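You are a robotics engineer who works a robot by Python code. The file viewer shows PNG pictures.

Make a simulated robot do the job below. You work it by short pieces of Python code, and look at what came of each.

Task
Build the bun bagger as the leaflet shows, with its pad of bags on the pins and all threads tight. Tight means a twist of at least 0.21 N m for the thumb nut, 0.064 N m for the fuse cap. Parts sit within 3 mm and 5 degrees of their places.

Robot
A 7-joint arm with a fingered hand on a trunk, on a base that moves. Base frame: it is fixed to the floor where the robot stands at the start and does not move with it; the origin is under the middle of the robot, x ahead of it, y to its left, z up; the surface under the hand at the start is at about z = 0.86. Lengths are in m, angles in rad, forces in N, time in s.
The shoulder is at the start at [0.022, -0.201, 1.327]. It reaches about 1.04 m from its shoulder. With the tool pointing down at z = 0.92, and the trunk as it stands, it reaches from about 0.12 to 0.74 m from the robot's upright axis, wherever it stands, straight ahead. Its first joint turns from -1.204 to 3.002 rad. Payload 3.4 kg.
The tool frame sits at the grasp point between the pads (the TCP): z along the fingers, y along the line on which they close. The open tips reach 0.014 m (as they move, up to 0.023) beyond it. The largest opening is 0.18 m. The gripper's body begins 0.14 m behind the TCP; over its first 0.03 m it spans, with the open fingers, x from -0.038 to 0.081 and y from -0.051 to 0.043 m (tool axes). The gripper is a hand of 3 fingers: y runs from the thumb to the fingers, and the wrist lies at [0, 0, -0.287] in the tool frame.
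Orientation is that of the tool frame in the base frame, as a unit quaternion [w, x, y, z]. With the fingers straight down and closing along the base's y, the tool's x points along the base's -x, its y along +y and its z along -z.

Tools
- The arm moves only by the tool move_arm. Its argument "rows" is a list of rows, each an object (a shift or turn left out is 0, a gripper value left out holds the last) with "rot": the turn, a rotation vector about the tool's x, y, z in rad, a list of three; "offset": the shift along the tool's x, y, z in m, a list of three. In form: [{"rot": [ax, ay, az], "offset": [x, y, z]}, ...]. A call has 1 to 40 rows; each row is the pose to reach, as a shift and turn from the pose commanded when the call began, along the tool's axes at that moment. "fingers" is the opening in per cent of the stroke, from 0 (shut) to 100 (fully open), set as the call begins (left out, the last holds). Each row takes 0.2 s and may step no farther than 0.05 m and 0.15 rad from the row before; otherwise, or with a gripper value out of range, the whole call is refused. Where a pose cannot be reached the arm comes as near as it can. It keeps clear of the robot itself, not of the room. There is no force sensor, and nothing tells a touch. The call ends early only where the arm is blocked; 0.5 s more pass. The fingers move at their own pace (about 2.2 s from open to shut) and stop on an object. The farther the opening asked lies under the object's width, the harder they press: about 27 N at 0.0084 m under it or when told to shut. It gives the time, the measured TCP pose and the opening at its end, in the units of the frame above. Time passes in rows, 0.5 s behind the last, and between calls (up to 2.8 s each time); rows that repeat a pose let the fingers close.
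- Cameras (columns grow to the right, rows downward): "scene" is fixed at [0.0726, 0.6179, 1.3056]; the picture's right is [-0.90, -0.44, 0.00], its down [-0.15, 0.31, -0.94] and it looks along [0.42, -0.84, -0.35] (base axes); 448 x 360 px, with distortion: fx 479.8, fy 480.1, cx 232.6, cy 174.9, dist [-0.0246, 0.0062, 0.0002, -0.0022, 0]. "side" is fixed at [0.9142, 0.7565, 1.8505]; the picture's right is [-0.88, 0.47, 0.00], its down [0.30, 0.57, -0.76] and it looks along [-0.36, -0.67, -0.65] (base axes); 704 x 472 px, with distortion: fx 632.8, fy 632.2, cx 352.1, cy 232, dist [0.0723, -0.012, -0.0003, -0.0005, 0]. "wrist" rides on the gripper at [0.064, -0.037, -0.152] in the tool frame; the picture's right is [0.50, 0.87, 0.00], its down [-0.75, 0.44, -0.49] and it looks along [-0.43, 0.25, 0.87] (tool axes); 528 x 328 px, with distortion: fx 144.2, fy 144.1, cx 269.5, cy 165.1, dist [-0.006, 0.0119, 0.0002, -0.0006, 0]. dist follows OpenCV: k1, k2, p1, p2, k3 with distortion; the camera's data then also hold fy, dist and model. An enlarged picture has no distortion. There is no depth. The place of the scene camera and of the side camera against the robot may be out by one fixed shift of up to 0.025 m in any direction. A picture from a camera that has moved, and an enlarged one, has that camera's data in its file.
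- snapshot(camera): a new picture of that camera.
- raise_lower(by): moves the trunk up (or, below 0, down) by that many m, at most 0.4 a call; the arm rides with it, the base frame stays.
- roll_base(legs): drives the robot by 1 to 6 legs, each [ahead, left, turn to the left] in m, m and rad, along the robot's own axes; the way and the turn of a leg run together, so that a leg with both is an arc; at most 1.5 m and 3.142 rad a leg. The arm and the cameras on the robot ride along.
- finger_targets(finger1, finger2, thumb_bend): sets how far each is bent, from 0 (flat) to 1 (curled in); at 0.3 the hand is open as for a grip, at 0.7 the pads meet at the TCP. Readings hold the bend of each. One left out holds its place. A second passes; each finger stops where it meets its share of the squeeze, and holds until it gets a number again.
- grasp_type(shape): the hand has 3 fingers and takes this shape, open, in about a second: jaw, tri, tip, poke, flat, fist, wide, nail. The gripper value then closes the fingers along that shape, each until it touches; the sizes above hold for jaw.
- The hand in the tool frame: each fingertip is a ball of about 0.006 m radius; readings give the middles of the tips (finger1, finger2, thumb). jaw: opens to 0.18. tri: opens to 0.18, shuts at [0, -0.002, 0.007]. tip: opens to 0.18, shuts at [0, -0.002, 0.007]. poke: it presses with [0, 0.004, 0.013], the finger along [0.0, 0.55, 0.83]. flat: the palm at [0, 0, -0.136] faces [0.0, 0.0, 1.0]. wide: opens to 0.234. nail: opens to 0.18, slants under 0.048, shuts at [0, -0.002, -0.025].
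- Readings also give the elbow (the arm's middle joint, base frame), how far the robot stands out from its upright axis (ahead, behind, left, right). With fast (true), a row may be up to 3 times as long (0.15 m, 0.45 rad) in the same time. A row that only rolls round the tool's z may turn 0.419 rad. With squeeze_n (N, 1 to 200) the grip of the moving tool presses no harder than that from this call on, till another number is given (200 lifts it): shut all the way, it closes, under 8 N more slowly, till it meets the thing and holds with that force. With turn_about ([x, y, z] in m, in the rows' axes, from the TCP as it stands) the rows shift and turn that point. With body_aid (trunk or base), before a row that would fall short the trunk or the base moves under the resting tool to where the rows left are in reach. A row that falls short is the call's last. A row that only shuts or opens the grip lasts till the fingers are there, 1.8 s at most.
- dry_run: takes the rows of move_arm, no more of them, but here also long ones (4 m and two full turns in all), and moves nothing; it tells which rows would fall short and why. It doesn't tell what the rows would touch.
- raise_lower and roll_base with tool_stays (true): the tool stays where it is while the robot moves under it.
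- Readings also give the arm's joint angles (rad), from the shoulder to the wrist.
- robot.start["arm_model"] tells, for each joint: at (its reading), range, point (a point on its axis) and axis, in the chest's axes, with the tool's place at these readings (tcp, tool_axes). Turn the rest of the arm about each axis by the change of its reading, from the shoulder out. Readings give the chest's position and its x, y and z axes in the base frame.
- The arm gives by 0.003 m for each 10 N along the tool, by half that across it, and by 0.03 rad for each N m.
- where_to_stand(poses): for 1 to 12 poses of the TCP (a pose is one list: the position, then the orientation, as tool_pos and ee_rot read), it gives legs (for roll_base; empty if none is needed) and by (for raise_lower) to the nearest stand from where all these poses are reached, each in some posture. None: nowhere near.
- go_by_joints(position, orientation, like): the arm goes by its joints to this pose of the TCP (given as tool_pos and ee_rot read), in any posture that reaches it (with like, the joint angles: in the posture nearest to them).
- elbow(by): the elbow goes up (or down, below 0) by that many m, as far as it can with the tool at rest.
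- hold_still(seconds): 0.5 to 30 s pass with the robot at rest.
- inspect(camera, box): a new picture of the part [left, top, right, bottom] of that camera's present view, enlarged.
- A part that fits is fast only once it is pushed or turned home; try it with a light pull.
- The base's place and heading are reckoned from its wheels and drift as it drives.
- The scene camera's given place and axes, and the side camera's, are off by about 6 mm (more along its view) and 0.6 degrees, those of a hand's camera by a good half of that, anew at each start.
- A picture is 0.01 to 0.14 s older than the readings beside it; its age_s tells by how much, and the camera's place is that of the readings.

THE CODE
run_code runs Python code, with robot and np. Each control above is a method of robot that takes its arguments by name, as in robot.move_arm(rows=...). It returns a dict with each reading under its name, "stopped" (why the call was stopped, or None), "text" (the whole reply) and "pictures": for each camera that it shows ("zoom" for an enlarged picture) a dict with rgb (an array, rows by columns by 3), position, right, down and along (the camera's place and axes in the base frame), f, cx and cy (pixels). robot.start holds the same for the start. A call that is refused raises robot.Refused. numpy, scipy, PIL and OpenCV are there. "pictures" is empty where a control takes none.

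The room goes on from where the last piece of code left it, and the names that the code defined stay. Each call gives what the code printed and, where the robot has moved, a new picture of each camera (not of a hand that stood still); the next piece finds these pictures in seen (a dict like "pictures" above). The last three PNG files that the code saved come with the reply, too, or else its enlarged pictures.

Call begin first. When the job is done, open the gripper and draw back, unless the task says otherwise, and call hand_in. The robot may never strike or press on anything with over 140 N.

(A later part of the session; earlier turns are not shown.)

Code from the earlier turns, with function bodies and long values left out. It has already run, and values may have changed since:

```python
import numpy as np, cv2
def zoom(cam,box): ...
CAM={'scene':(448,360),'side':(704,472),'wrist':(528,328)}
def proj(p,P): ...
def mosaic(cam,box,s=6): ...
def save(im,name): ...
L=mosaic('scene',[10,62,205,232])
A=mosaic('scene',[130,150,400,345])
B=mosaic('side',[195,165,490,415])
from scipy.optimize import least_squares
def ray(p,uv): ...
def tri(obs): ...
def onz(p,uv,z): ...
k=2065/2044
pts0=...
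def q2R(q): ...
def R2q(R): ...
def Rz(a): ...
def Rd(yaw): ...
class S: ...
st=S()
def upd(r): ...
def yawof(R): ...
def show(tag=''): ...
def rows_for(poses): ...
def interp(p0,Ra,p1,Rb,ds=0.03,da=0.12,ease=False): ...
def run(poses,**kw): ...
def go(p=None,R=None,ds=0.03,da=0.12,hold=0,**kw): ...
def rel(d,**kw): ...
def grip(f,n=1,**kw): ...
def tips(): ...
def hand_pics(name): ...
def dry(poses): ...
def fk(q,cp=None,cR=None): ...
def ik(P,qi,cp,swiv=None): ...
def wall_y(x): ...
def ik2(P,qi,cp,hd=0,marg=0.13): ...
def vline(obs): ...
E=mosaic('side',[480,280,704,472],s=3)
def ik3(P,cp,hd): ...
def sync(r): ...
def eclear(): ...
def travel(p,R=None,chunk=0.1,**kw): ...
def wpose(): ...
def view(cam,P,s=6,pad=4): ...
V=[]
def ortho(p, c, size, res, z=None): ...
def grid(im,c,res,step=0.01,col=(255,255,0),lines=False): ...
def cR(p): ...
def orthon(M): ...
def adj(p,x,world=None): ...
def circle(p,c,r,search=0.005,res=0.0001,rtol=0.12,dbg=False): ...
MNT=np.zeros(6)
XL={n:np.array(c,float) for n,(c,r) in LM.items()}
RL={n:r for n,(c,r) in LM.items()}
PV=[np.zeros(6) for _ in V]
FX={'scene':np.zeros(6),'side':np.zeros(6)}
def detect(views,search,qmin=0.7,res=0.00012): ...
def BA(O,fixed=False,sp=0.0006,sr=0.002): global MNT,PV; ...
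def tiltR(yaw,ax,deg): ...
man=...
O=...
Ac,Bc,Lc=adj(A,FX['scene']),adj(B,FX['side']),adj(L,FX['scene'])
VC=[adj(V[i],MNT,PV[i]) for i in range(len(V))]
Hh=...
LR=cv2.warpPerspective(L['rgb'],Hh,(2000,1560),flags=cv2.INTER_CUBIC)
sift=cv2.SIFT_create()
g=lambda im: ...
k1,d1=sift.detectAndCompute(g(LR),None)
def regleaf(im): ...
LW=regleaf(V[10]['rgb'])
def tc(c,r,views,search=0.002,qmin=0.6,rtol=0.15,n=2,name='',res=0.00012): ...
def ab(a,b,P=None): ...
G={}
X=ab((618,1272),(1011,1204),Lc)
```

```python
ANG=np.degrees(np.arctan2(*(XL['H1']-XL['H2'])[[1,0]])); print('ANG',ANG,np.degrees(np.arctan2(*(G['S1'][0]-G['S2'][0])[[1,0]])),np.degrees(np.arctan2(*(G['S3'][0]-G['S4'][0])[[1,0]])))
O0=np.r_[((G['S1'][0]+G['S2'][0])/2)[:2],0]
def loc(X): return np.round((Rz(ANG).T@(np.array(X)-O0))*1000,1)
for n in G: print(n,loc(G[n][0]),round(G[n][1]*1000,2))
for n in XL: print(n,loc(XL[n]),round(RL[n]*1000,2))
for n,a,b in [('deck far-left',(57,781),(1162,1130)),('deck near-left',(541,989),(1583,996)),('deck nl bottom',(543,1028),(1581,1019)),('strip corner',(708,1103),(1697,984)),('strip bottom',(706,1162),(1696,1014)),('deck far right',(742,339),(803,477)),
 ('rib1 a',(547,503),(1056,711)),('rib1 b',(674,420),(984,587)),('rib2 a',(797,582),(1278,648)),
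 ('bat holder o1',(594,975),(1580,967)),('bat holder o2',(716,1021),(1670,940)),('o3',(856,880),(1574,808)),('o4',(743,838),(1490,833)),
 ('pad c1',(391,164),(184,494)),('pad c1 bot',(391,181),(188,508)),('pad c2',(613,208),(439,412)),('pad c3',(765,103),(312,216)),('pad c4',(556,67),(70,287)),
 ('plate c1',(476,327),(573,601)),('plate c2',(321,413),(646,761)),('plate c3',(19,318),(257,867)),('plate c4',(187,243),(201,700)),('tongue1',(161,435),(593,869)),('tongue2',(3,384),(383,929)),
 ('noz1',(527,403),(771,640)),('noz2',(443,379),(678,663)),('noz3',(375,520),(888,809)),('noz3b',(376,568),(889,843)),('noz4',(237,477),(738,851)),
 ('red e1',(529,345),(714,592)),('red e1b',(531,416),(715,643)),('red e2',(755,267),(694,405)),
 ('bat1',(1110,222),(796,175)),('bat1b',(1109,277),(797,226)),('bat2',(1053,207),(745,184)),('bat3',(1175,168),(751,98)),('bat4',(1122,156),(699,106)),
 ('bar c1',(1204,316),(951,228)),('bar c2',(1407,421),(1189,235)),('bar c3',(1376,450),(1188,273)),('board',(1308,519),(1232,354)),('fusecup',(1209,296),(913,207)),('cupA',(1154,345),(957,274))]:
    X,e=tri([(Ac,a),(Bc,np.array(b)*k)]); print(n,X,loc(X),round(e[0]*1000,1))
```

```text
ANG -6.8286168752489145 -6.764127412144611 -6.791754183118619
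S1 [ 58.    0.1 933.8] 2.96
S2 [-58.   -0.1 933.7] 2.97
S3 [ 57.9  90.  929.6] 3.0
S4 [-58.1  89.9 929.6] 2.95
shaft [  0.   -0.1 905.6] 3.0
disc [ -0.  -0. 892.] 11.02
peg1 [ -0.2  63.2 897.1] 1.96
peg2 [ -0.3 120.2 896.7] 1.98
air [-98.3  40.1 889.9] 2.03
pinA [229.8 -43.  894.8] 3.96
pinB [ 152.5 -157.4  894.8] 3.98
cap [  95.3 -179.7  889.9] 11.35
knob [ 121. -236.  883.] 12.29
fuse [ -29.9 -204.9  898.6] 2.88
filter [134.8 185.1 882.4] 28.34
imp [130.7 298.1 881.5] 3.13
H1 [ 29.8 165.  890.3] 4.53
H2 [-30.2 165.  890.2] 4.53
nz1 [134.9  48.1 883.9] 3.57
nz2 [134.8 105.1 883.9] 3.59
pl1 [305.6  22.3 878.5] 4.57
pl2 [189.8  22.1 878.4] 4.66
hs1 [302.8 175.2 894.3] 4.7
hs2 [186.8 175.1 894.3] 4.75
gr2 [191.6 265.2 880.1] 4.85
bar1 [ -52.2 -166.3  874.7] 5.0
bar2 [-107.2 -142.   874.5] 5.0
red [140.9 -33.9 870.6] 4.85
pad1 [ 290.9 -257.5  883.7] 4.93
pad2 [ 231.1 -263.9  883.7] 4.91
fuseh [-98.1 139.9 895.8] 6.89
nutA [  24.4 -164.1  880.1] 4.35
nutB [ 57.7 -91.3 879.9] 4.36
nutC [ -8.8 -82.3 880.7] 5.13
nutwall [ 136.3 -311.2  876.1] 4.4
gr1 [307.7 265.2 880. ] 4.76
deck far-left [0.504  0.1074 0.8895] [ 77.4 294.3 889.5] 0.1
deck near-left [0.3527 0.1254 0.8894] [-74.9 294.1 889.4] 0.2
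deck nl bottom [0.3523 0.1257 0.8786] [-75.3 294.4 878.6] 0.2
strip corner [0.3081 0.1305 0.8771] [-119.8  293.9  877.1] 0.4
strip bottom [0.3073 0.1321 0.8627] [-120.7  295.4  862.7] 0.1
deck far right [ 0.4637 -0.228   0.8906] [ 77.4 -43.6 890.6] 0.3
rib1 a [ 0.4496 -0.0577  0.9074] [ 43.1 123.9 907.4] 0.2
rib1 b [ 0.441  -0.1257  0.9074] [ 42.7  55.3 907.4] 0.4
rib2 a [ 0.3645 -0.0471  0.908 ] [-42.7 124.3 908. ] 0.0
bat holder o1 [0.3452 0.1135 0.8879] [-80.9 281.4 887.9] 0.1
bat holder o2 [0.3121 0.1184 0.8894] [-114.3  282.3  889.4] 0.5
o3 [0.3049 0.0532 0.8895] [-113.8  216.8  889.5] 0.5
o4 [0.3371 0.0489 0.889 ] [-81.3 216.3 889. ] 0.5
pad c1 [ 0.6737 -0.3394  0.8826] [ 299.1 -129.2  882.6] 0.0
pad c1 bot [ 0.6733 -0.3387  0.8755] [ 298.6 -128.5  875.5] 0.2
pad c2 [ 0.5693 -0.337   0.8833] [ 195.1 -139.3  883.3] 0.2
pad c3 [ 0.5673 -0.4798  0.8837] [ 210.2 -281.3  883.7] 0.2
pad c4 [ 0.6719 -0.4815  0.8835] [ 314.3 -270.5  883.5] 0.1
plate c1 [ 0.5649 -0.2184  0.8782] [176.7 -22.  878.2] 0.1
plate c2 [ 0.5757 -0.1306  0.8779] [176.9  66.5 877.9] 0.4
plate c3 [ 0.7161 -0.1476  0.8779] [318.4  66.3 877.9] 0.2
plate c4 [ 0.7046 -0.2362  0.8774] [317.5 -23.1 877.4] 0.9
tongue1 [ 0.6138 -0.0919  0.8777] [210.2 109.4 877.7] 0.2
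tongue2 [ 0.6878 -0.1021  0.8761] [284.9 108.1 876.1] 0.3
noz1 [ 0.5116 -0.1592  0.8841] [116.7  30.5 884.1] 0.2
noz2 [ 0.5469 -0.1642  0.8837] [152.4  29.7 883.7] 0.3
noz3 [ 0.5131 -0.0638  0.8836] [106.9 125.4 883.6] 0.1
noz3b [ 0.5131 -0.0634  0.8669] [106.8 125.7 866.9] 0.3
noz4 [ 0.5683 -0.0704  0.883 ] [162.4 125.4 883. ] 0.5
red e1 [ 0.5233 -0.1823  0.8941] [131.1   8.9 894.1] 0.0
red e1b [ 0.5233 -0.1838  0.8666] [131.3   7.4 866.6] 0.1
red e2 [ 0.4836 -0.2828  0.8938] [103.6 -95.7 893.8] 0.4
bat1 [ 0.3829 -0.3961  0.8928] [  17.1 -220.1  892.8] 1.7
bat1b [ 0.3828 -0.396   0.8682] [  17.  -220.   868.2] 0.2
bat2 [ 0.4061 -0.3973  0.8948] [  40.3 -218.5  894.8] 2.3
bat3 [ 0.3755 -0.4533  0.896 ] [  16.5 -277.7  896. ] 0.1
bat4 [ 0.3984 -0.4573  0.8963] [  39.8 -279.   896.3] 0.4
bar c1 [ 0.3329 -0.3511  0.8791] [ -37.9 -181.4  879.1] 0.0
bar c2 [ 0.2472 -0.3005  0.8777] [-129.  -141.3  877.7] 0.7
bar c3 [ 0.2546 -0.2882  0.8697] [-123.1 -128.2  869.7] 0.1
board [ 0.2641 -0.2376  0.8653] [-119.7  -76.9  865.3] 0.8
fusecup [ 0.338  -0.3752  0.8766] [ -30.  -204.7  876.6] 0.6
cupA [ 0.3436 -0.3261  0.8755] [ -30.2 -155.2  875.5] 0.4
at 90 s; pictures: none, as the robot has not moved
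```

```python
ANG=-6.78
def W(u,v,z): return O0+Rz(ANG)@np.array([u,v,z])/1000
def cview(cam,P,s=6,pad=4):
    if cam=='wrist':
        p=adj(wpose(),MNT)
    else: p=adj(robot.start['pictures'][cam],FX[cam])
    P=np.atleast_2d(np.array(P,float)); P=P[(P-p['position'])@p['along']>0.02]
    uv=proj(p,P); Wd,H=CAM[cam]; w=int(Wd/s); h=int(H/s)
    x0,y0=np.clip(uv.min(0)-pad,0,[Wd-2,H-2]); x1,y1=np.clip(uv.max(0)+pad,2,[Wd,H])
    def span(a,b,w,lim):
        n=max(1,int(np.ceil((b-a-4)/(w-4)))); tot=n*(w-4)+4; a=int(np.clip((a+b-tot)/2,0,max(0,lim-tot))); return a,a+(n-1)*(w-4)+1
    x0,x1=span(x0,x1,w,Wd); y0,y1=span(y0,y1,h,H)
    m=mosaic(cam,[x0,y0,x1,y1],s); m['cam']=cam; m['mp']=st.mp.copy(); m['tips']=tips()
    return adj(m,MNT if cam=='wrist' else FX[cam])
def plane(p,c,eu,ev,size,res):
    w=int(round(size[0]/res));h=int(round(size[1]/res))
    Gd=(np.array(c)+((np.arange(w)-(w-1)/2)*res)[None,:,None]*np.array(eu)+((np.arange(h)-(h-1)/2)*res)[:,None,None]*np.array(ev)).reshape(-1,3)
    uv=proj(p,Gd).reshape(h,w,2).astype(np.float32)
    return cv2.remap(p['rgb'],uv[...,0],uv[...,1],cv2.INTER_CUBIC)
def box3(c,d): 
    d=np.broadcast_to(d,3); return [np.array(c)+d*np.array([i,j,l]) for i in(-1,1) for j in(-1,1) for l in(-1,1)]
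# camera level with the tips: high pose, thumb plane square to the scene camera
Pc=np.array([0.40,0.0,1.17]); dvec=Pc-Ac['position']; az=np.degrees(np.arctan2(dvec[1],dvec[0])); print(az)
st.yaw=-10; travel(Pc,az+180); show(); print(eclear())
out=[]
def prof(f):
    grip(f,n=4); t=tips()[2]; c=st.mp+st.mR@np.array([0,t[1]-0.008,t[2]-0.004]); p=cview('scene',box3(c,0.018))
    im=plane(p,c,st.mR[:,1],st.mR[:,2],(0.05,0.05),0.000125)
    for y in range(-130,20,5):
        u=int(round((y/1000-(t[1]-0.008))/0.000125+199.5))
        if 0<u<400 and y%10==0: cv2.putText(im,str(y),(u-12,12),0,0.4,(255,255,0),1)
        for z in range(-60,35,5):
            v=int(round((z/1000-(t[2]-0.004))/0.000125+199.5)); cv2.drawMarker(im,(u,v),(255,255,0),cv2.MARKER_CROSS,3,1)
            if z%10==0: cv2.putText(im,str(z),(2,v+4),0,0.4,(255,255,0),1)
    cv2.circle(im,(int(199.5+0.008/0.000125),int(199.5+0.004/0.000125)),48,(255,0,0),1); cv2.putText(im,'f=%g'%f,(330,390),0,0.6,(255,255,255),1); print(f,t,st.r['width'])
    return im
for f in (70,45,30,15,5): out.append(prof(f))
upd(robot.grasp_type(shape='nail'))
for f in (25,15,5): out.append(prof(f))
save(np.vstack([np.hstack(out[:4]),np.hstack(out[4:])]),'o1')
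```

```text
-63.1862794403761
 t 94.4 pos [0.3994 0.0005 1.1695] err mm [-0.6  0.5 -0.5] rot err deg [ 0.1  -0.06  0.  ] yaw 116.8 w 0.1802 bend [0.3, 0.3, 0.3] q [-0.117, 2.311, 0.995, 1.738, -0.759, 1.869, 0.323]
0.2079491
70 [ 0.0001 -0.0682  0.0067] 0.1262
45 [-0.0001 -0.0476  0.0069] 0.0811
30 [ 0.0003 -0.0341  0.0066] 0.0545
15 [ 0.0002 -0.0205  0.0072] 0.0275
5 [ 0.     -0.0105  0.006 ] 0.0093
25 [-0.0002 -0.0294 -0.0245] 0.0442
15 [ 0.0006 -0.0201 -0.0246] 0.027
5 [-0.0004 -0.0107 -0.024 ] 0.0075
at 111 s; pictures: scene, wrist, side, o1.png
```

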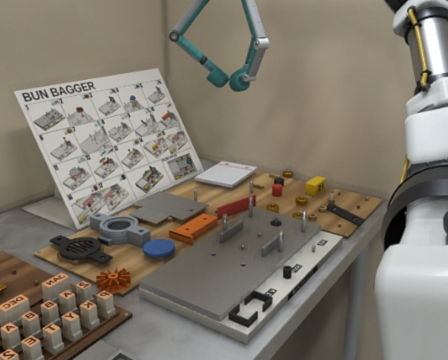

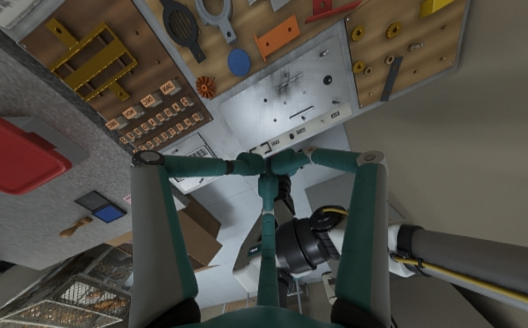

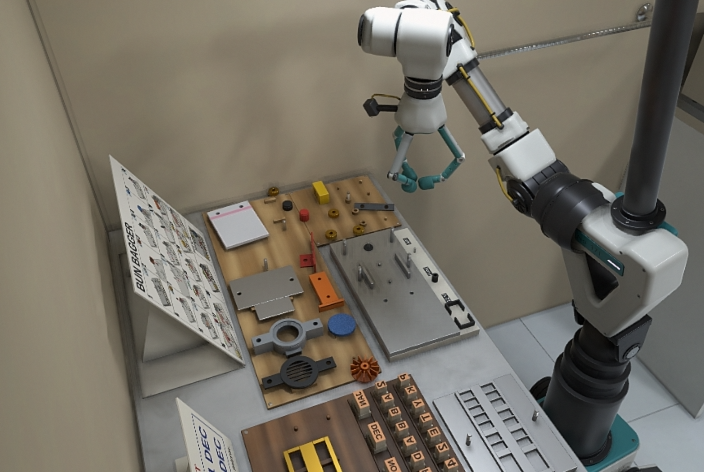

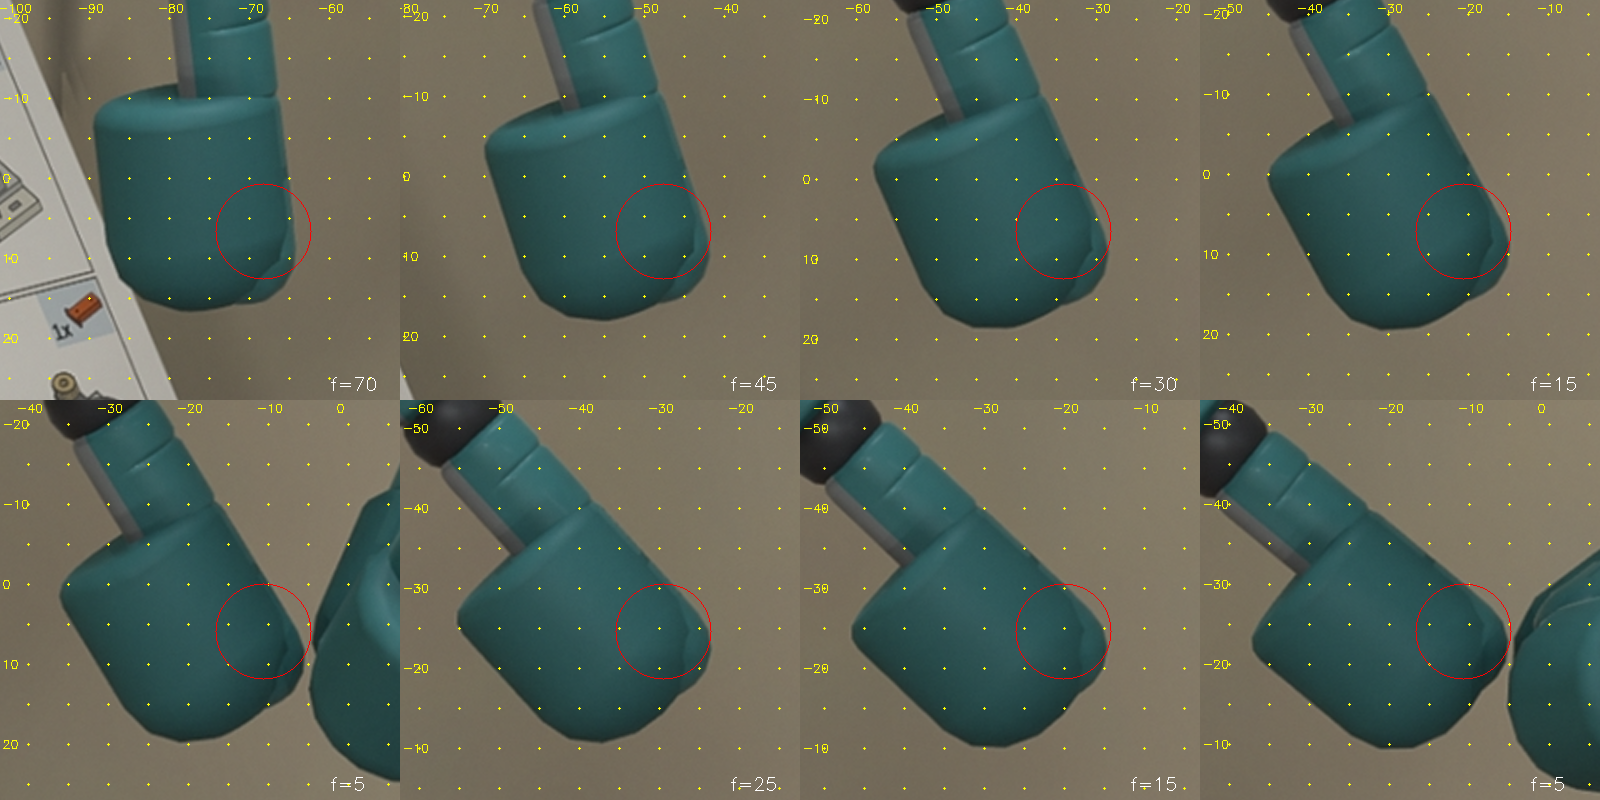

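```python
upd(robot.grasp_type(shape='jaw'))
FD=[np.array([np.cos(np.radians(a)),np.sin(np.radians(a)),0]) for a in (30,150,270)]  # tool-frame directions of finger1, finger2, thumb
def fdir(i,yaw): return Rd(yaw)@FD[i]
# finger1 world azimuth = 150+yaw ; finger2 = 30+yaw ; thumb = 270+yaw
travel([0.42,0.05,1.0],az+90-150+180); show(); print(eclear())
def prof(f,i=0):
    grip(f,n=4); t=tips()[i]; e=-FD[i]; rr=t@FD[i]; c=st.mp+st.mR@(FD[i]*(rr+0.008)+[0,0,t[2]-0.004]); p=cview('scene',box3(c,0.018))
    im=plane(p,c,st.mR@e,st.mR[:,2],(0.05,0.05),0.000125)
    for y in range(-130,20,5):
        u=int(round((y/1000+rr+0.008)/0.000125+199.5))
        if 0<u<400 and y%10==0: cv2.putText(im,str(y),(u-12,12),0,0.4,(255,255,0),1)
        for z in range(-60,35,5):
            v=int(round((z/1000-(t[2]-0.004))/0.000125+199.5)); cv2.drawMarker(im,(u,v),(255,255,0),cv2.MARKER_CROSS,3,1)
            if z%10==0: cv2.putText(im,str(z),(2,v+4),0,0.4,(255,255,0),1)
    cv2.circle(im,(int(199.5+0.008/0.000125),int(199.5+0.004/0.000125)),48,(255,0,0),1); cv2.putText(im,'f=%g'%f,(330,390),0,0.6,(255,255,255),1); print(f,t,st.r['width'])
    return im
out=[prof(f) for f in (70,45,30,15)]
save(np.hstack(out),'o1')
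P=W(0,235,925); travel(P); grip(15,n=2); show()
for z in np.arange(914,903.5,-1.0):
    go(W(0,235,z)); print(z,np.round((st.mp-st.p)*1000,1),np.round(tips()[:,2]*1000,1),np.round(np.hypot(*tips()[:,:2].T)*1000,1))
    if st.mp[2]-st.p[2]>0.0015: break
```

```text
t 115.4 pos [0.4185 0.0504 0.9979] err mm [-1.5  0.4 -2.1] rot err deg [-0.   0.  -0.2] yaw 56.6 w 0.1791 bend [0.3, 0.3, 0.3] q [-0.148, 2.412, 0.695, 2.059, -0.817, 1.353, 1.433]
0.2323238
70 [0.0602 0.0351 0.0072] 0.124
45 [0.0411 0.0241 0.0074] 0.0816
30 [0.0294 0.0173 0.0067] 0.0537
15 [0.0169 0.0097 0.0074] 0.0246
 t 123.9 pos [0.4197 0.0587 0.9243] err mm [-0.1  0.9 -0.7] rot err deg [ 0.1   0.05 -0.1 ] yaw 56.7 w 0.0259 bend [0.64, 0.64, 0.64] q [-0.305, 2.407, 0.707, 2.145, -0.963, 1.211, 1.545]
914.0 [-1.2 -0.4 -0.9] [7.4 7.7 7.7] [19.5 20.1 19.8]
913.0 [ 0.4 -0.1 -2.3] [7.4 7.7 7.7] [19.5 20.1 19.8]
912.0 [-1.3  0.5 -2.1] [7.4 7.7 7.7] [19.5 20.1 19.8]
911.0 [-0.2  0.1 -2.6] [7.4 7.7 7.7] [19.5 20.1 19.8]
910.0 [-0.2  0.1 -1.6] [7.4 7.7 7.7] [19.5 20.1 19.8]
909.0 [-0.9 -0.2 -1.4] [7.4 7.7 7.7] [19.5 20.1 19.8]
908.0 [-0.9 -0.2 -0.4] [7.4 7.7 7.7] [19.5 20.1 19.8]
907.0 [-0.6 -0.2  0.3] [7.4 7.7 7.7] [19.5 20.1 19.8]
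906.0 [-0.5 -0.2  1.2] [7.4 6.5 7.7] [19.5 19.1 19.8]
905.0 [-1.1 -0.2  0.1] [7.4 6.5 6.9] [19.5 19.1 20. ]
904.0 [ 0.5 -0.   1.7] [5.4 5.9 6.3] [19.1 18.3 19.2]
at 130 s; pictures: scene, wrist, side, o1.png
```

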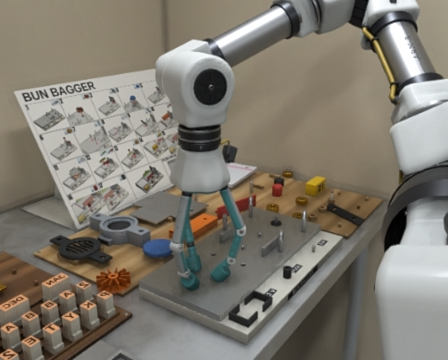

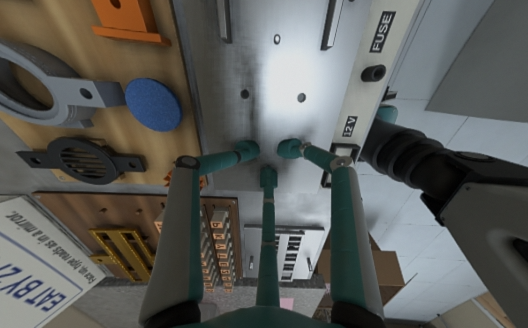

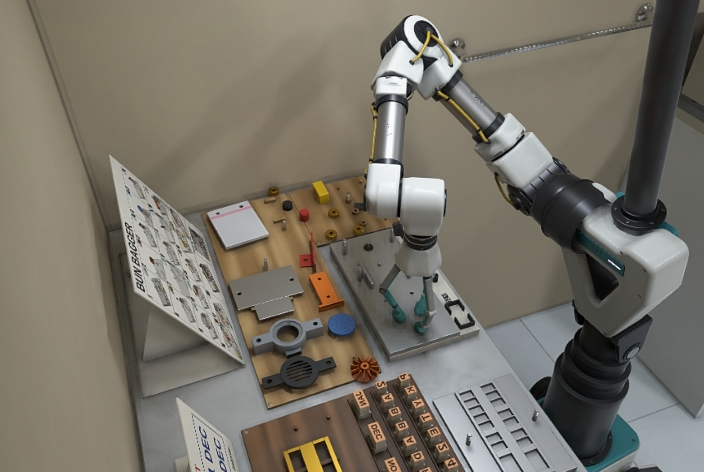

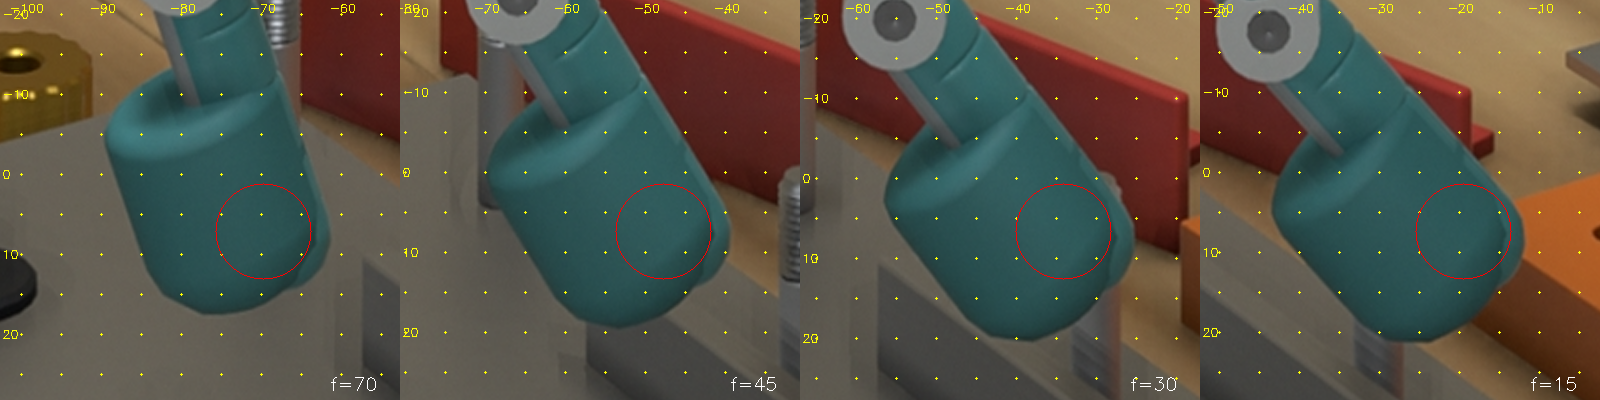

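```python
go(W(0,235,940)); travel([0.50,0.10,0.99],150,fingers=60); show(); print(eclear())
def toolpose(p):  # true tool pose from a calibrated wrist picture
    Rc=cR(p); R=Rc@RCT.T; return p['position']-R@PCT,R
# camera-in-tool from readings
Rs=[];Ps=[]
_w=wpose(); 
RCT0=orthon(np.array([[0.5,0.866,0],[-0.755,0.436,-0.49],[-0.4245,0.245,0.8716]]).T)
print(st.mR.T@cR(_w), st.mR.T@(_w['position']-st.mp))
print([ (Rd(y).T@cR(V[i])).round(3)[:,2] for i,y in ((0,0),(1,90),(2,180),(3,270))],[Rd(y).T@(V[i]['position']-V[i]['mp']) for i,y in ((0,0),(1,90),(2,180),(3,270))])
c=np.array([0.5573,0.1049,0.8815])
pw=cview('wrist',box3(c,[0.06,0.06,0.01])); 
save(np.hstack([grid(ortho(pw,c,0.14,0.0002),c,0.0002),grid(ortho(Bc,c,0.14,0.0002),c,0.0002)]),'o1')
```

```text
t 134.6 pos [0.5001 0.1002 0.9896] err mm [ 0.1  0.2 -0.4] rot err deg [ 0.   -0.   -0.13] yaw 149.9 w 0.1095 bend [0.46, 0.46, 0.45] q [-0.557, 2.485, 1.075, 1.794, -0.979, 1.492, -0.091]
0.2736391
[[ 0.5002 -0.7535 -0.4264]
 [ 0.8659  0.4351  0.2468]
 [-0.0004 -0.4927  0.8701]] [ 0.0653 -0.038  -0.1514]
[array([-0.426,  0.247,  0.87 ]), array([-0.429,  0.243,  0.87 ]), array([-0.426,  0.247,  0.87 ]), array([-0.424,  0.243,  0.872])] [array([ 0.063 , -0.0372, -0.1508]), array([ 0.0653, -0.0383, -0.1516]), array([ 0.0644, -0.0362, -0.1528]), array([ 0.0644, -0.035 , -0.1522])]
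at 135 s; pictures: scene, wrist, side, o1.png
```

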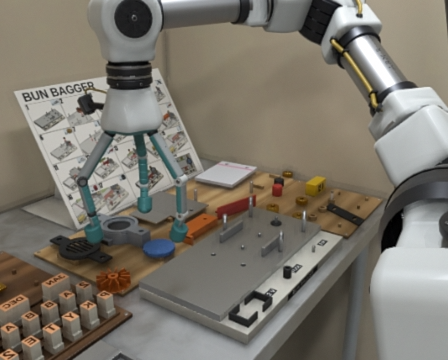

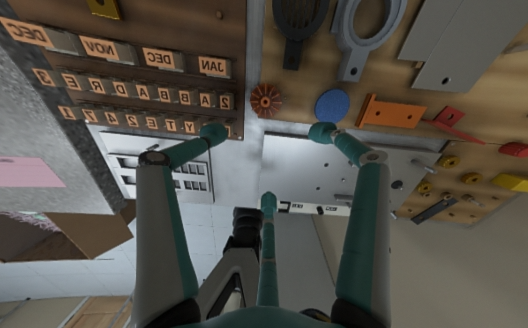

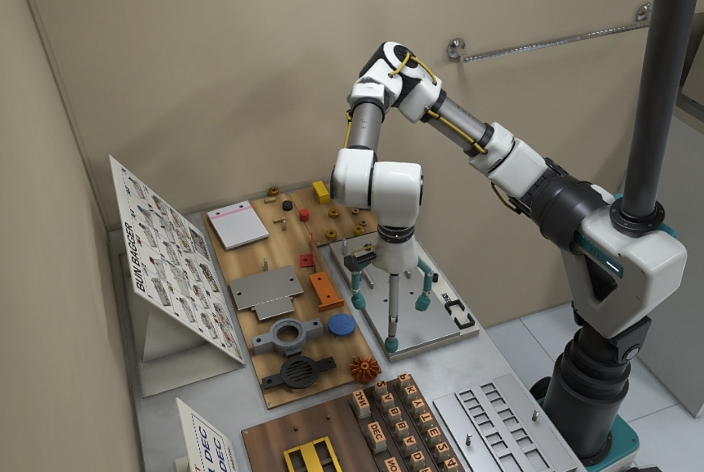

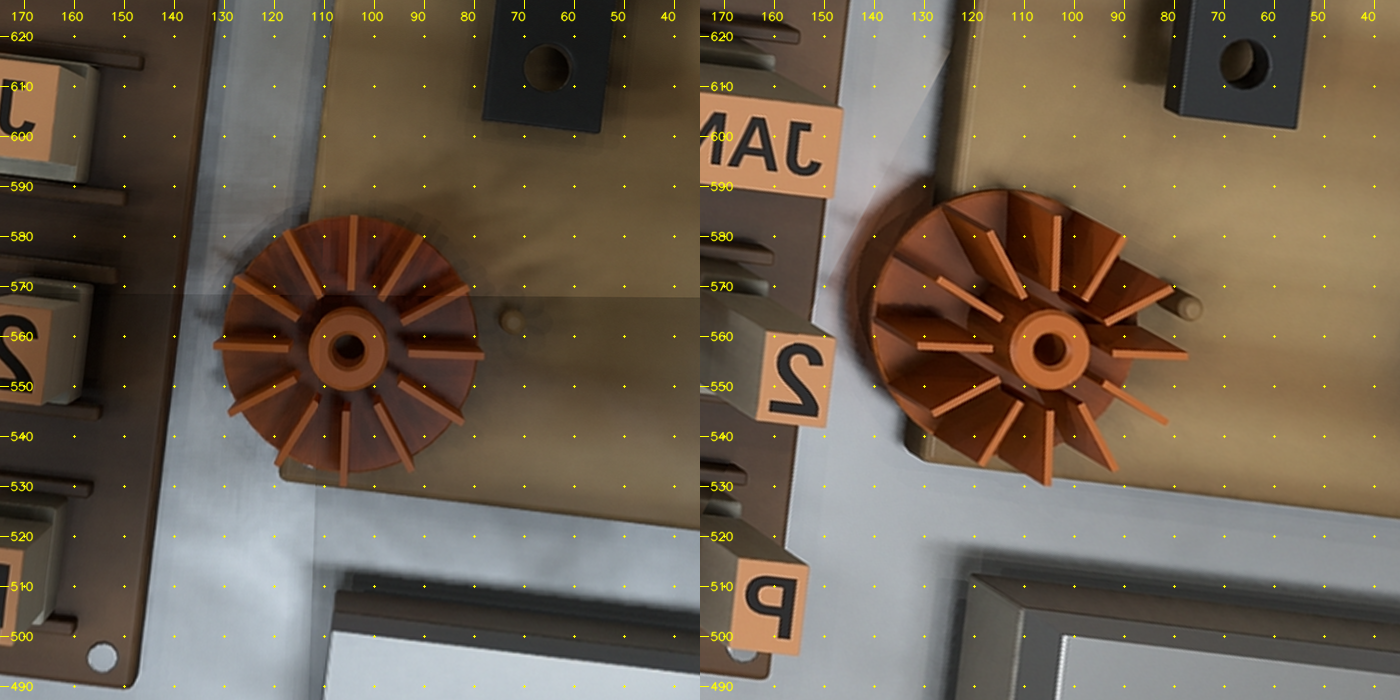

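```python
E_=np.array([l[3]-l[1] for l in st.log[-70:-14]]); print(E_.mean(0)*1000,E_.std(0)*1000)
st.p=st.p+np.round(E_.mean(0),4)
def fopen(R):  # percent for a ball-centre radius R (m)
    return float(np.clip((R-0.006)/0.09*100,0,100))
def tri3(c,d=0.045,cams=('wrist','scene','side'),H=420):
    P={};ims=[]
    for cam in cams:
        p=cview(cam,box3(c,[d*0.6,d*0.6,d*0.4]),s=6 if cam!='wrist' else 4); P[cam]=p
        e=np.array(c)-p['position']; e/=np.linalg.norm(e); eu=np.cross(e,[0,0,1]) if cam!='wrist' else np.cross(p['down'],e); eu/=np.linalg.norm(eu); ev=np.cross(e,eu)
        ims.append(plane(p,c,eu,ev,(2*d,2*d),2*d/H))
    save(np.hstack(ims),'o1'); return P
c=G['imp'][0]
travel([c[0],c[1],0.93],103.5,fingers=fopen(0.039)); go([c[0],c[1],0.90],ds=0.015); go([c[0],c[1],0.885],ds=0.005); show(); print(tips())
P=tri3([c[0],c[1],0.878],0.065)
```

```text
[-0.9527  4.1138 -0.7446] [ 1.1738 26.7302  1.0962]
 t 138.4 pos [0.5589 0.1003 0.8855] err mm [ 1.6 -4.6  0.5] rot err deg [-0.07 -0.09 -0.1 ] yaw 103.4 w 0.0653 bend [0.56, 0.56, 0.56] q [-0.745, 2.543, 0.991, 1.714, -1.107, 1.323, 0.672]
[[ 0.034   0.0188  0.0066]
 [-0.034   0.019   0.0082]
 [ 0.0002 -0.0394  0.0066]]
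at 138 s; pictures: scene, wrist, side, o1.png
```

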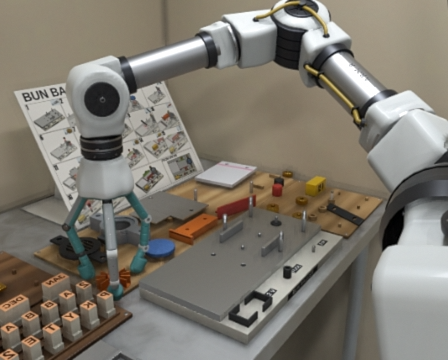

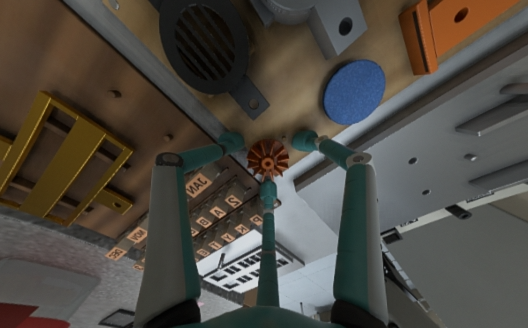

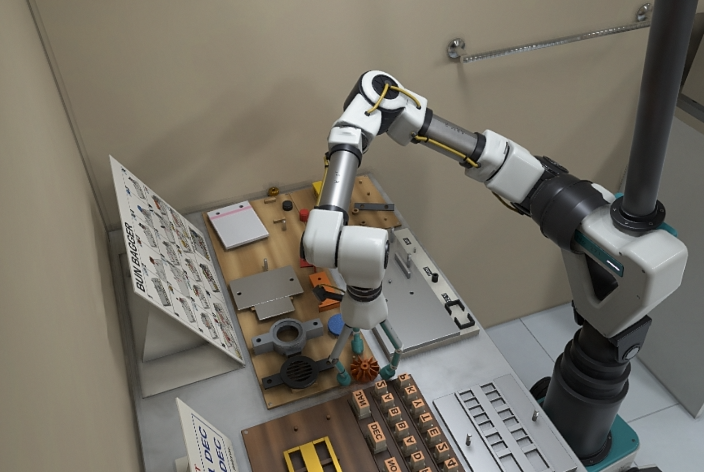

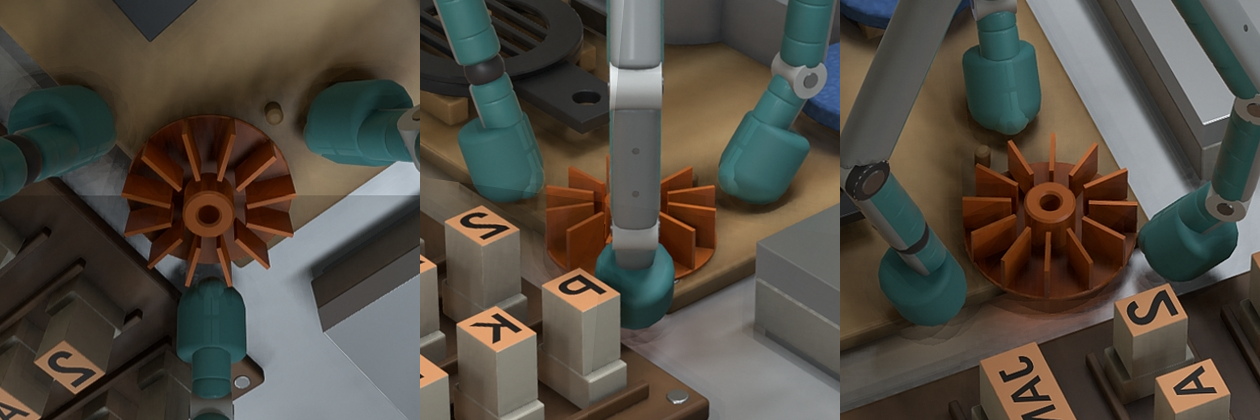

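```python
st.p=st.p-np.round(E_.mean(0),4)+np.median(E_,0); print(np.median(E_,0))
go([c[0],c[1],0.885],ds=0.003); show()
grip(0,n=12,squeeze_n=8); show(); print(tips(),np.hypot(*tips()[:,:2].T))
rel([0,0,0.03],ds=0.006); show(); print(tips())
P=tri3([c[0],c[1],0.908],0.05)
```

```text
[-0.0007  0.0005 -0.0008]
 t 139.4 pos [0.5573 0.1057 0.8857] err mm [-0.   0.8  0.7] rot err deg [-0.07 -0.09 -0.1 ] yaw 103.4 w 0.0653 bend [0.56, 0.56, 0.56] q [-0.744, 2.55, 0.993, 1.712, -1.103, 1.321, 0.677]
 t 142.7 pos [0.5574 0.1056 0.8853] err mm [0.1 0.7 0.3] rot err deg [-0.07 -0.09 -0.1 ] yaw 103.4 w 0.0483 bend [0.59, 0.6, 0.59] q [-0.745, 2.55, 0.991, 1.712, -1.103, 1.319, 0.677]
[[ 0.0272  0.0157  0.0073]
 [-0.026   0.0149  0.0073]
 [ 0.0004 -0.0284  0.0073]] [0.0314 0.03   0.0284]
 t 144.2 pos [0.5573 0.1049 0.9154] err mm [-0.  -0.   0.4] rot err deg [-0.07 -0.09 -0.1 ] yaw 103.4 w 0.0483 bend [0.59, 0.6, 0.59] q [-0.703, 2.548, 1.016, 1.689, -1.068, 1.377, 0.661]
[[ 0.0272  0.0157  0.0073]
 [-0.026   0.0149  0.0073]
 [ 0.0004 -0.0284  0.0073]]
at 144 s; pictures: scene, wrist, side, o1.png
```

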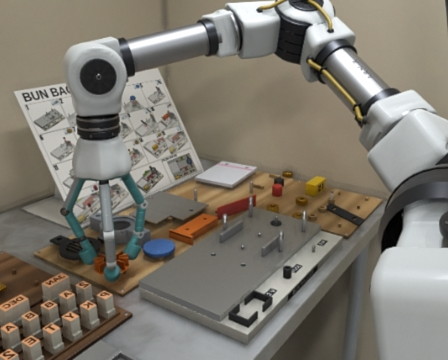

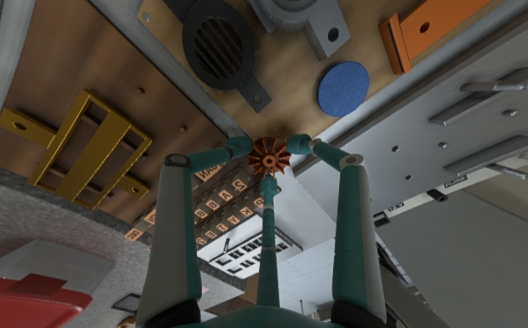

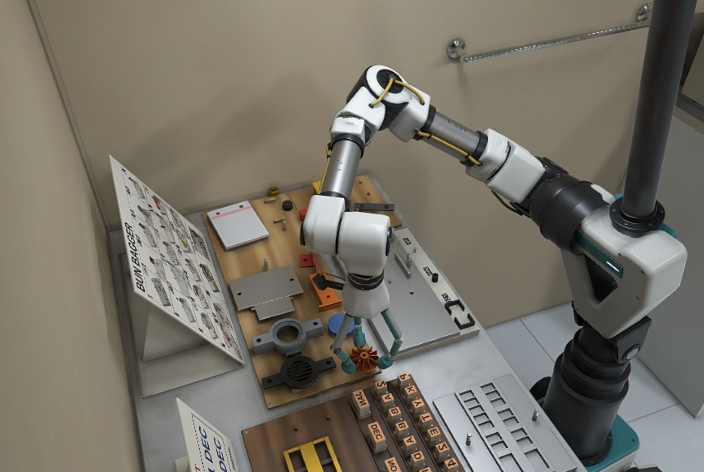

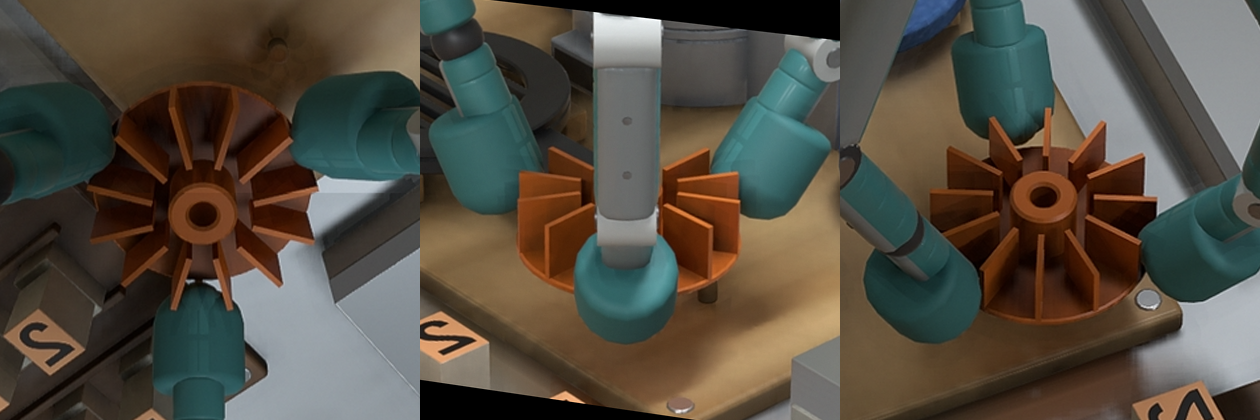

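```python
MK={n:(XL[n].copy(),RL[n]) for n in ('H1','H2','fuseh','nz1','nz2','hs2','pl2','red','nutA','nutB')}
for n in ('S1','S2','S3','S4','peg1','peg2','disc'): MK[n]=(G[n][0].copy(),G[n][1])
DR=np.zeros(3)  # drift of the reading frame: x,y,heading about the robot
def wfix(p,names,search=0.002,verbose=True,sp=0.001):
    obs=[]
    for n in names:
        o=circle(p,MK[n][0],MK[n][1],search=search,res=0.00012,rtol=0.08)
        if o and o['q']>0.6: obs.append((n,o['uv']))
    if not obs: print('wfix: none'); return p
    def f(x):
        q=adj(p,np.zeros(6),x)
        return np.r_[np.concatenate([(proj(q,MK[n][0])[0]-uv)*((MK[n][0]-q['position'])@q['along'])/q['f']/0.00012 for n,uv in obs]),x[:3]/sp,x[3:]/np.array([0.0012,0.0012,0.002*sp/0.001])]
    s=least_squares(f,np.zeros(6),loss='soft_l1',f_scale=1.5,x_scale=0.001)
    if verbose: print('wfix',np.round(s.x*1000,1),{n:round(float(e)*0.12,2) for (n,_),e in zip(obs,np.linalg.norm(s.fun[:2*len(obs)].reshape(-1,2),axis=1))})
    q=adj(p,np.zeros(6),s.x); q['fix']=s.x; return q
def shots(pts,marks=(),cams=('wrist','scene','side'),d=0.012):
    P={}
    pp=[b for c in np.atleast_2d(pts) for b in box3(c,d)]
    for cam in cams:
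        if cam=='wrist':
            p=cview(cam,pp+[b for n in marks for b in box3(MK[n][0],0.008)])
            if marks: p=wfix(p,marks)
        else: p=cview(cam,pp)
        P[cam]=p
    return P
def meas(P,c,r,search=0.003,rtol=0.1,qmin=0.55,name='',zfix=False):
    c=np.array(c,float); dbg=[]
    for it in range(2):
        obs={}
        for cam,p in P.items():
            o=circle(p,c,r,search=search,res=0.0001,rtol=rtol,dbg=True)
            if o and o['q']>qmin: obs[cam]=o
        if len(obs)>=2 and not zfix: X,e=tri([(P[k_],o['uv']) for k_,o in obs.items()])
        elif obs: X=np.mean([o['X'] for o in obs.values()],0); e=np.array([np.linalg.norm(o['X']-X) for o in obs.values()])
        else: print(name,'not found'); return None
        c=X; search=0.0012
    print(name,'loc',loc(c),{k_:(round(o['r']*1000,1),round(float(o['q']),2),round(float(x)*1000,2)) for (k_,o),x in zip(obs.items(),e)}.__repr__().replace('np.float64',''))
    return c
def panel(P,c,d=0.04,H=400,name='o1',marks=()):
    ims=[]
    for cam,p in P.items():
        e=np.array(c)-p['position']; e/=np.linalg.norm(e); eu=np.cross(e,[0,0,1]) if cam!='wrist' else np.cross(p['down'],e); eu/=np.linalg.norm(eu); ev=np.cross(e,eu)
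        im=plane(p,c,eu,ev,(2*d,2*d),2*d/H)
        for m in marks:
            dd=np.array(m)-p['position']; X=p['position']+dd*((c-p['position'])@e)/(dd@e)-c
            cv2.drawMarker(im,(int(round(X@eu/(2*d/H)+H/2-.5)),int(round(X@ev/(2*d/H)+H/2-.5))),(0,255,0),cv2.MARKER_CROSS,7,1)
        ims.append(im)
    im=np.hstack(ims)
    if name: save(im,name)
    return im
rel([0,0,0.06]); travel(W(0,0,975),113.2); go(W(0,0,930),ds=0.015); show(); print(eclear())
hub=W(0,0,926.5); P=shots([hub],('S1','S2','S3','S4','peg1','peg2'),d=0.025)
h1=meas(P,hub,0.0031,name='bore'); h2=meas(P,hub,0.0081,name='hub'); panel(P,hub,0.04,marks=[h1,G['shaft'][0]]);
```

```text
t 151.8 pos [ 0.3929 -0.1764  0.9296] err mm [ 0.8 -0.9 -0.4] rot err deg [-0.16 -0.03 -0.04] yaw 113.2 w 0.0483 bend [0.59, 0.6, 0.59] q [-0.009, 1.644, 0.6, 2.066, -1.332, 1.861, 0.154]
0.0801809
wfix [-0.7 -0.1 -0.2 -0.1  0.2 -0. ] {'S1': 0.09, 'S2': 0.08, 'S4': 0.07, 'peg1': 0.13, 'peg2': 0.06}
bore loc [  0.4  -1.5 926.9] {'wrist': ((3.2), 0.96, 0.04), 'side': ((3.1), 0.88, 0.04)}
hub loc [  0.2  -1.3 927.2] {'wrist': ((7.4), 0.65, 0.27), 'side': ((8.1), 0.83, 0.27)}
at 152 s; pictures: scene, wrist, side, o1.png
```

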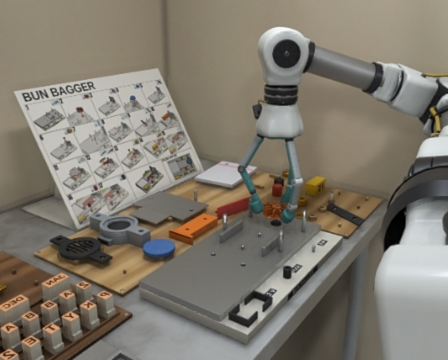

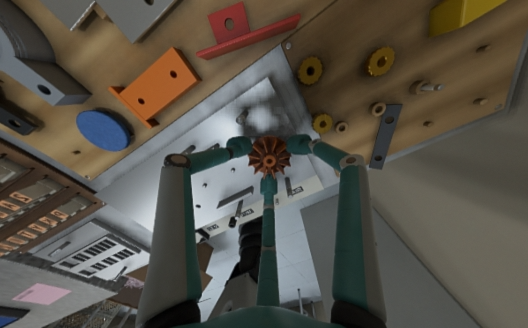

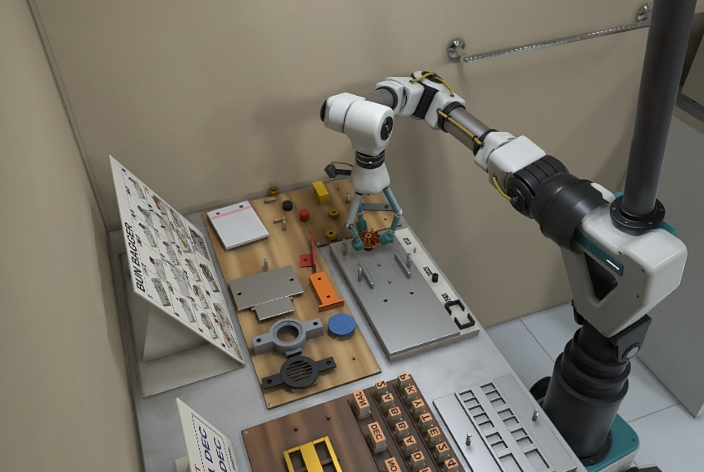

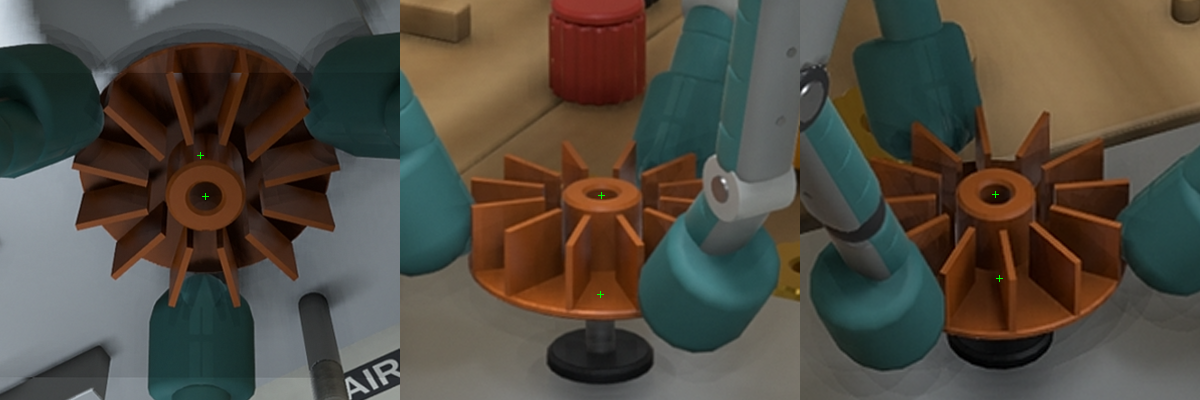

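```python
print(st.r['elbow'],st.r['stands out'],st.r['robot x, y, heading'])
print([(round(l[0],1),np.round(l[5][:3],2)) for l in st.log[-9:]])
r=upd(robot.elbow(by=0.2)); show(); print(r['elbow'],r['stands out'],eclear())
sdc=adj(robot.start['pictures']['side'],FX['side'])
print(vline([(Lc,(935,10)),(Lc,(940,120)),(VC[10],(10/0.3,408/0.3)),(VC[10],(130/0.3,302/0.3)),(sdc,(33,10)),(sdc,(92,190))]))
print('floor',onz(Bc,np.array([1730,982])*k,0),onz(Bc,np.array([1790,965])*k,0),onz(adj(E,FX['side']),(345,60),0),onz(sdc,(478,332),0),onz(sdc,(530,312),0))
print('table edge',onz(Bc,np.array([1052,48])*k,0.86),onz(Bc,np.array([10,285])*k,0.86),onz(Ac,(1578,312),0.86))
```

```text
[0.1193, -0.3803, 1.1145] [0.481, 0.279, 0.261, 0.663] [-0.0004, 0.2023, -0.005]
[(142.7, array([-0.74,  2.55,  0.99])), (144.2, array([-0.7 ,  2.55,  1.02])), (145.2, array([-0.66,  2.55,  1.06])), (146.3, array([-0.57,  2.35,  1.03])), (147.4, array([-0.49,  2.14,  1.  ])), (148.5, array([-0.39,  1.91,  0.98])), (149.5, array([-0.16,  1.98,  0.69])), (150.7, array([0.02, 1.71, 0.65])), (151.8, array([-0.01,  1.64,  0.6 ]))]
 t 154.0 pos [ 0.3931 -0.1764  0.9297] err mm [ 1.  -0.9 -0.3] rot err deg [-0.13 -0.19 -0.04] yaw 113.2 w 0.0487 bend [0.59, 0.6, 0.59] q [0.424, 2.215, -0.225, 2.091, -1.007, 1.295, -0.106]
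[0.0658, -0.3039, 1.2996] [0.475, 0.28, 0.261, 0.602] 0.15053539999999999
(array([ 0.9048, -0.5679]), array([ 0.002 ,  0.0024, -0.0043,  0.0012, -0.0005, -0.0011]))
floor [-0.2751 -0.4243  0.    ] [-0.3178 -0.4176  0.    ] [-0.7113 -0.3671  0.    ] [-0.2428 -0.422   0.    ] [-0.4853 -0.4084  0.    ]
table edge [ 0.2171 -0.4689  0.86  ] [ 0.6872 -0.525   0.86  ] [ 0.2168 -0.4675  0.86  ]
at 154 s; pictures: scene, wrist, side
```

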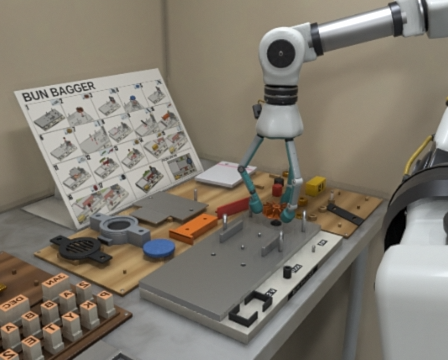

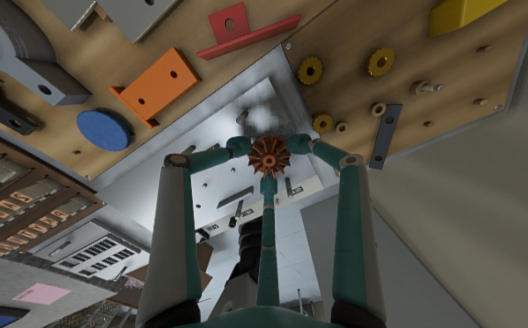

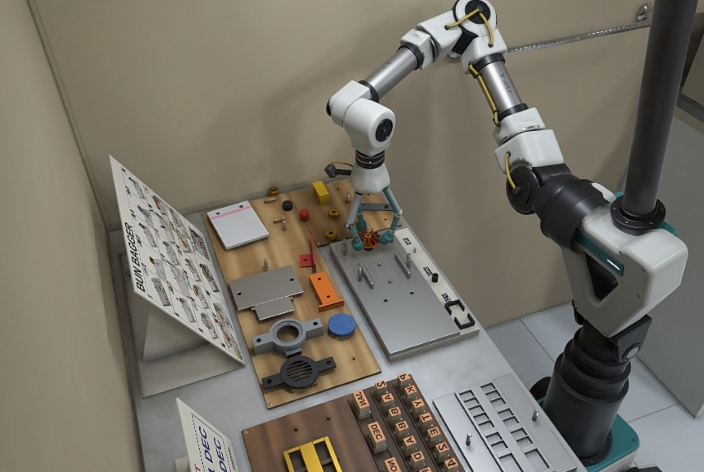

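```python
def wall_y(x): return -0.457-0.122*x
def eguard(lim=0.17):
    if eclear()<lim: upd(robot.elbow(by=min(0.2,0.04+2.5*(lim-eclear()))))
def travel(p,R=None,chunk=0.08,**kw):
    p=np.array(p,float); R=st.R if R is None else R
    if np.isscalar(R):
        y0=st.yaw; n=max(1,int(np.ceil(np.linalg.norm(p-st.p)/chunk)),int(np.ceil(abs(R-y0)/70))); p0=st.p.copy()
        seq=[(p0+(p-p0)*i/n,Rd(y0+(R-y0)*i/n)) for i in range(1,n+1)]; st.yaw=R
    else: seq=interp(st.p,st.R,p,R,chunk,1.2)
    for pi,Ri in seq:
        if pi[1]<st.p[1]+0.02: eguard()
        r=go(pi,Ri,**kw); kw.pop('fingers',None)
        if r['stopped']: return r
    eguard(0.15)
    return r
def dW(du,dv,dz=0): return Rz(ANG)@np.array([du,dv,dz])/1000
rel(dW(-0.4,1.5,-2.5)); show()
hub=W(0,0,924.4); P=shots([hub],('S1','S2','S4','peg1','peg2'),cams=('wrist','side'))
h1=meas(P,hub,0.0031,name='bore')
save(panel(P,hub,0.015,H=200,name=None,marks=[h1]),'o1')
```

```text
t 154.6 pos [ 0.3899 -0.1747  0.9267] err mm [-2.  -0.7 -0.8] rot err deg [-0.13 -0.19 -0.2 ] yaw 113.0 w 0.0487 bend [0.59, 0.6, 0.59] q [0.421, 2.213, -0.223, 2.098, -1.011, 1.29, -0.098]
wfix [-0.9  0.8 -0.3 -0.4 -0.1  0.2] {'S2': 0.04, 'S4': 0.08, 'peg1': 0.09, 'peg2': 0.08}
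bore loc [  0.5  -0.1 925. ] {'wrist': ((3.2), 1.0, 0.02), 'side': ((3.1), 0.79, 0.02)}
at 155 s; pictures: scene, wrist, side, o1.png
```

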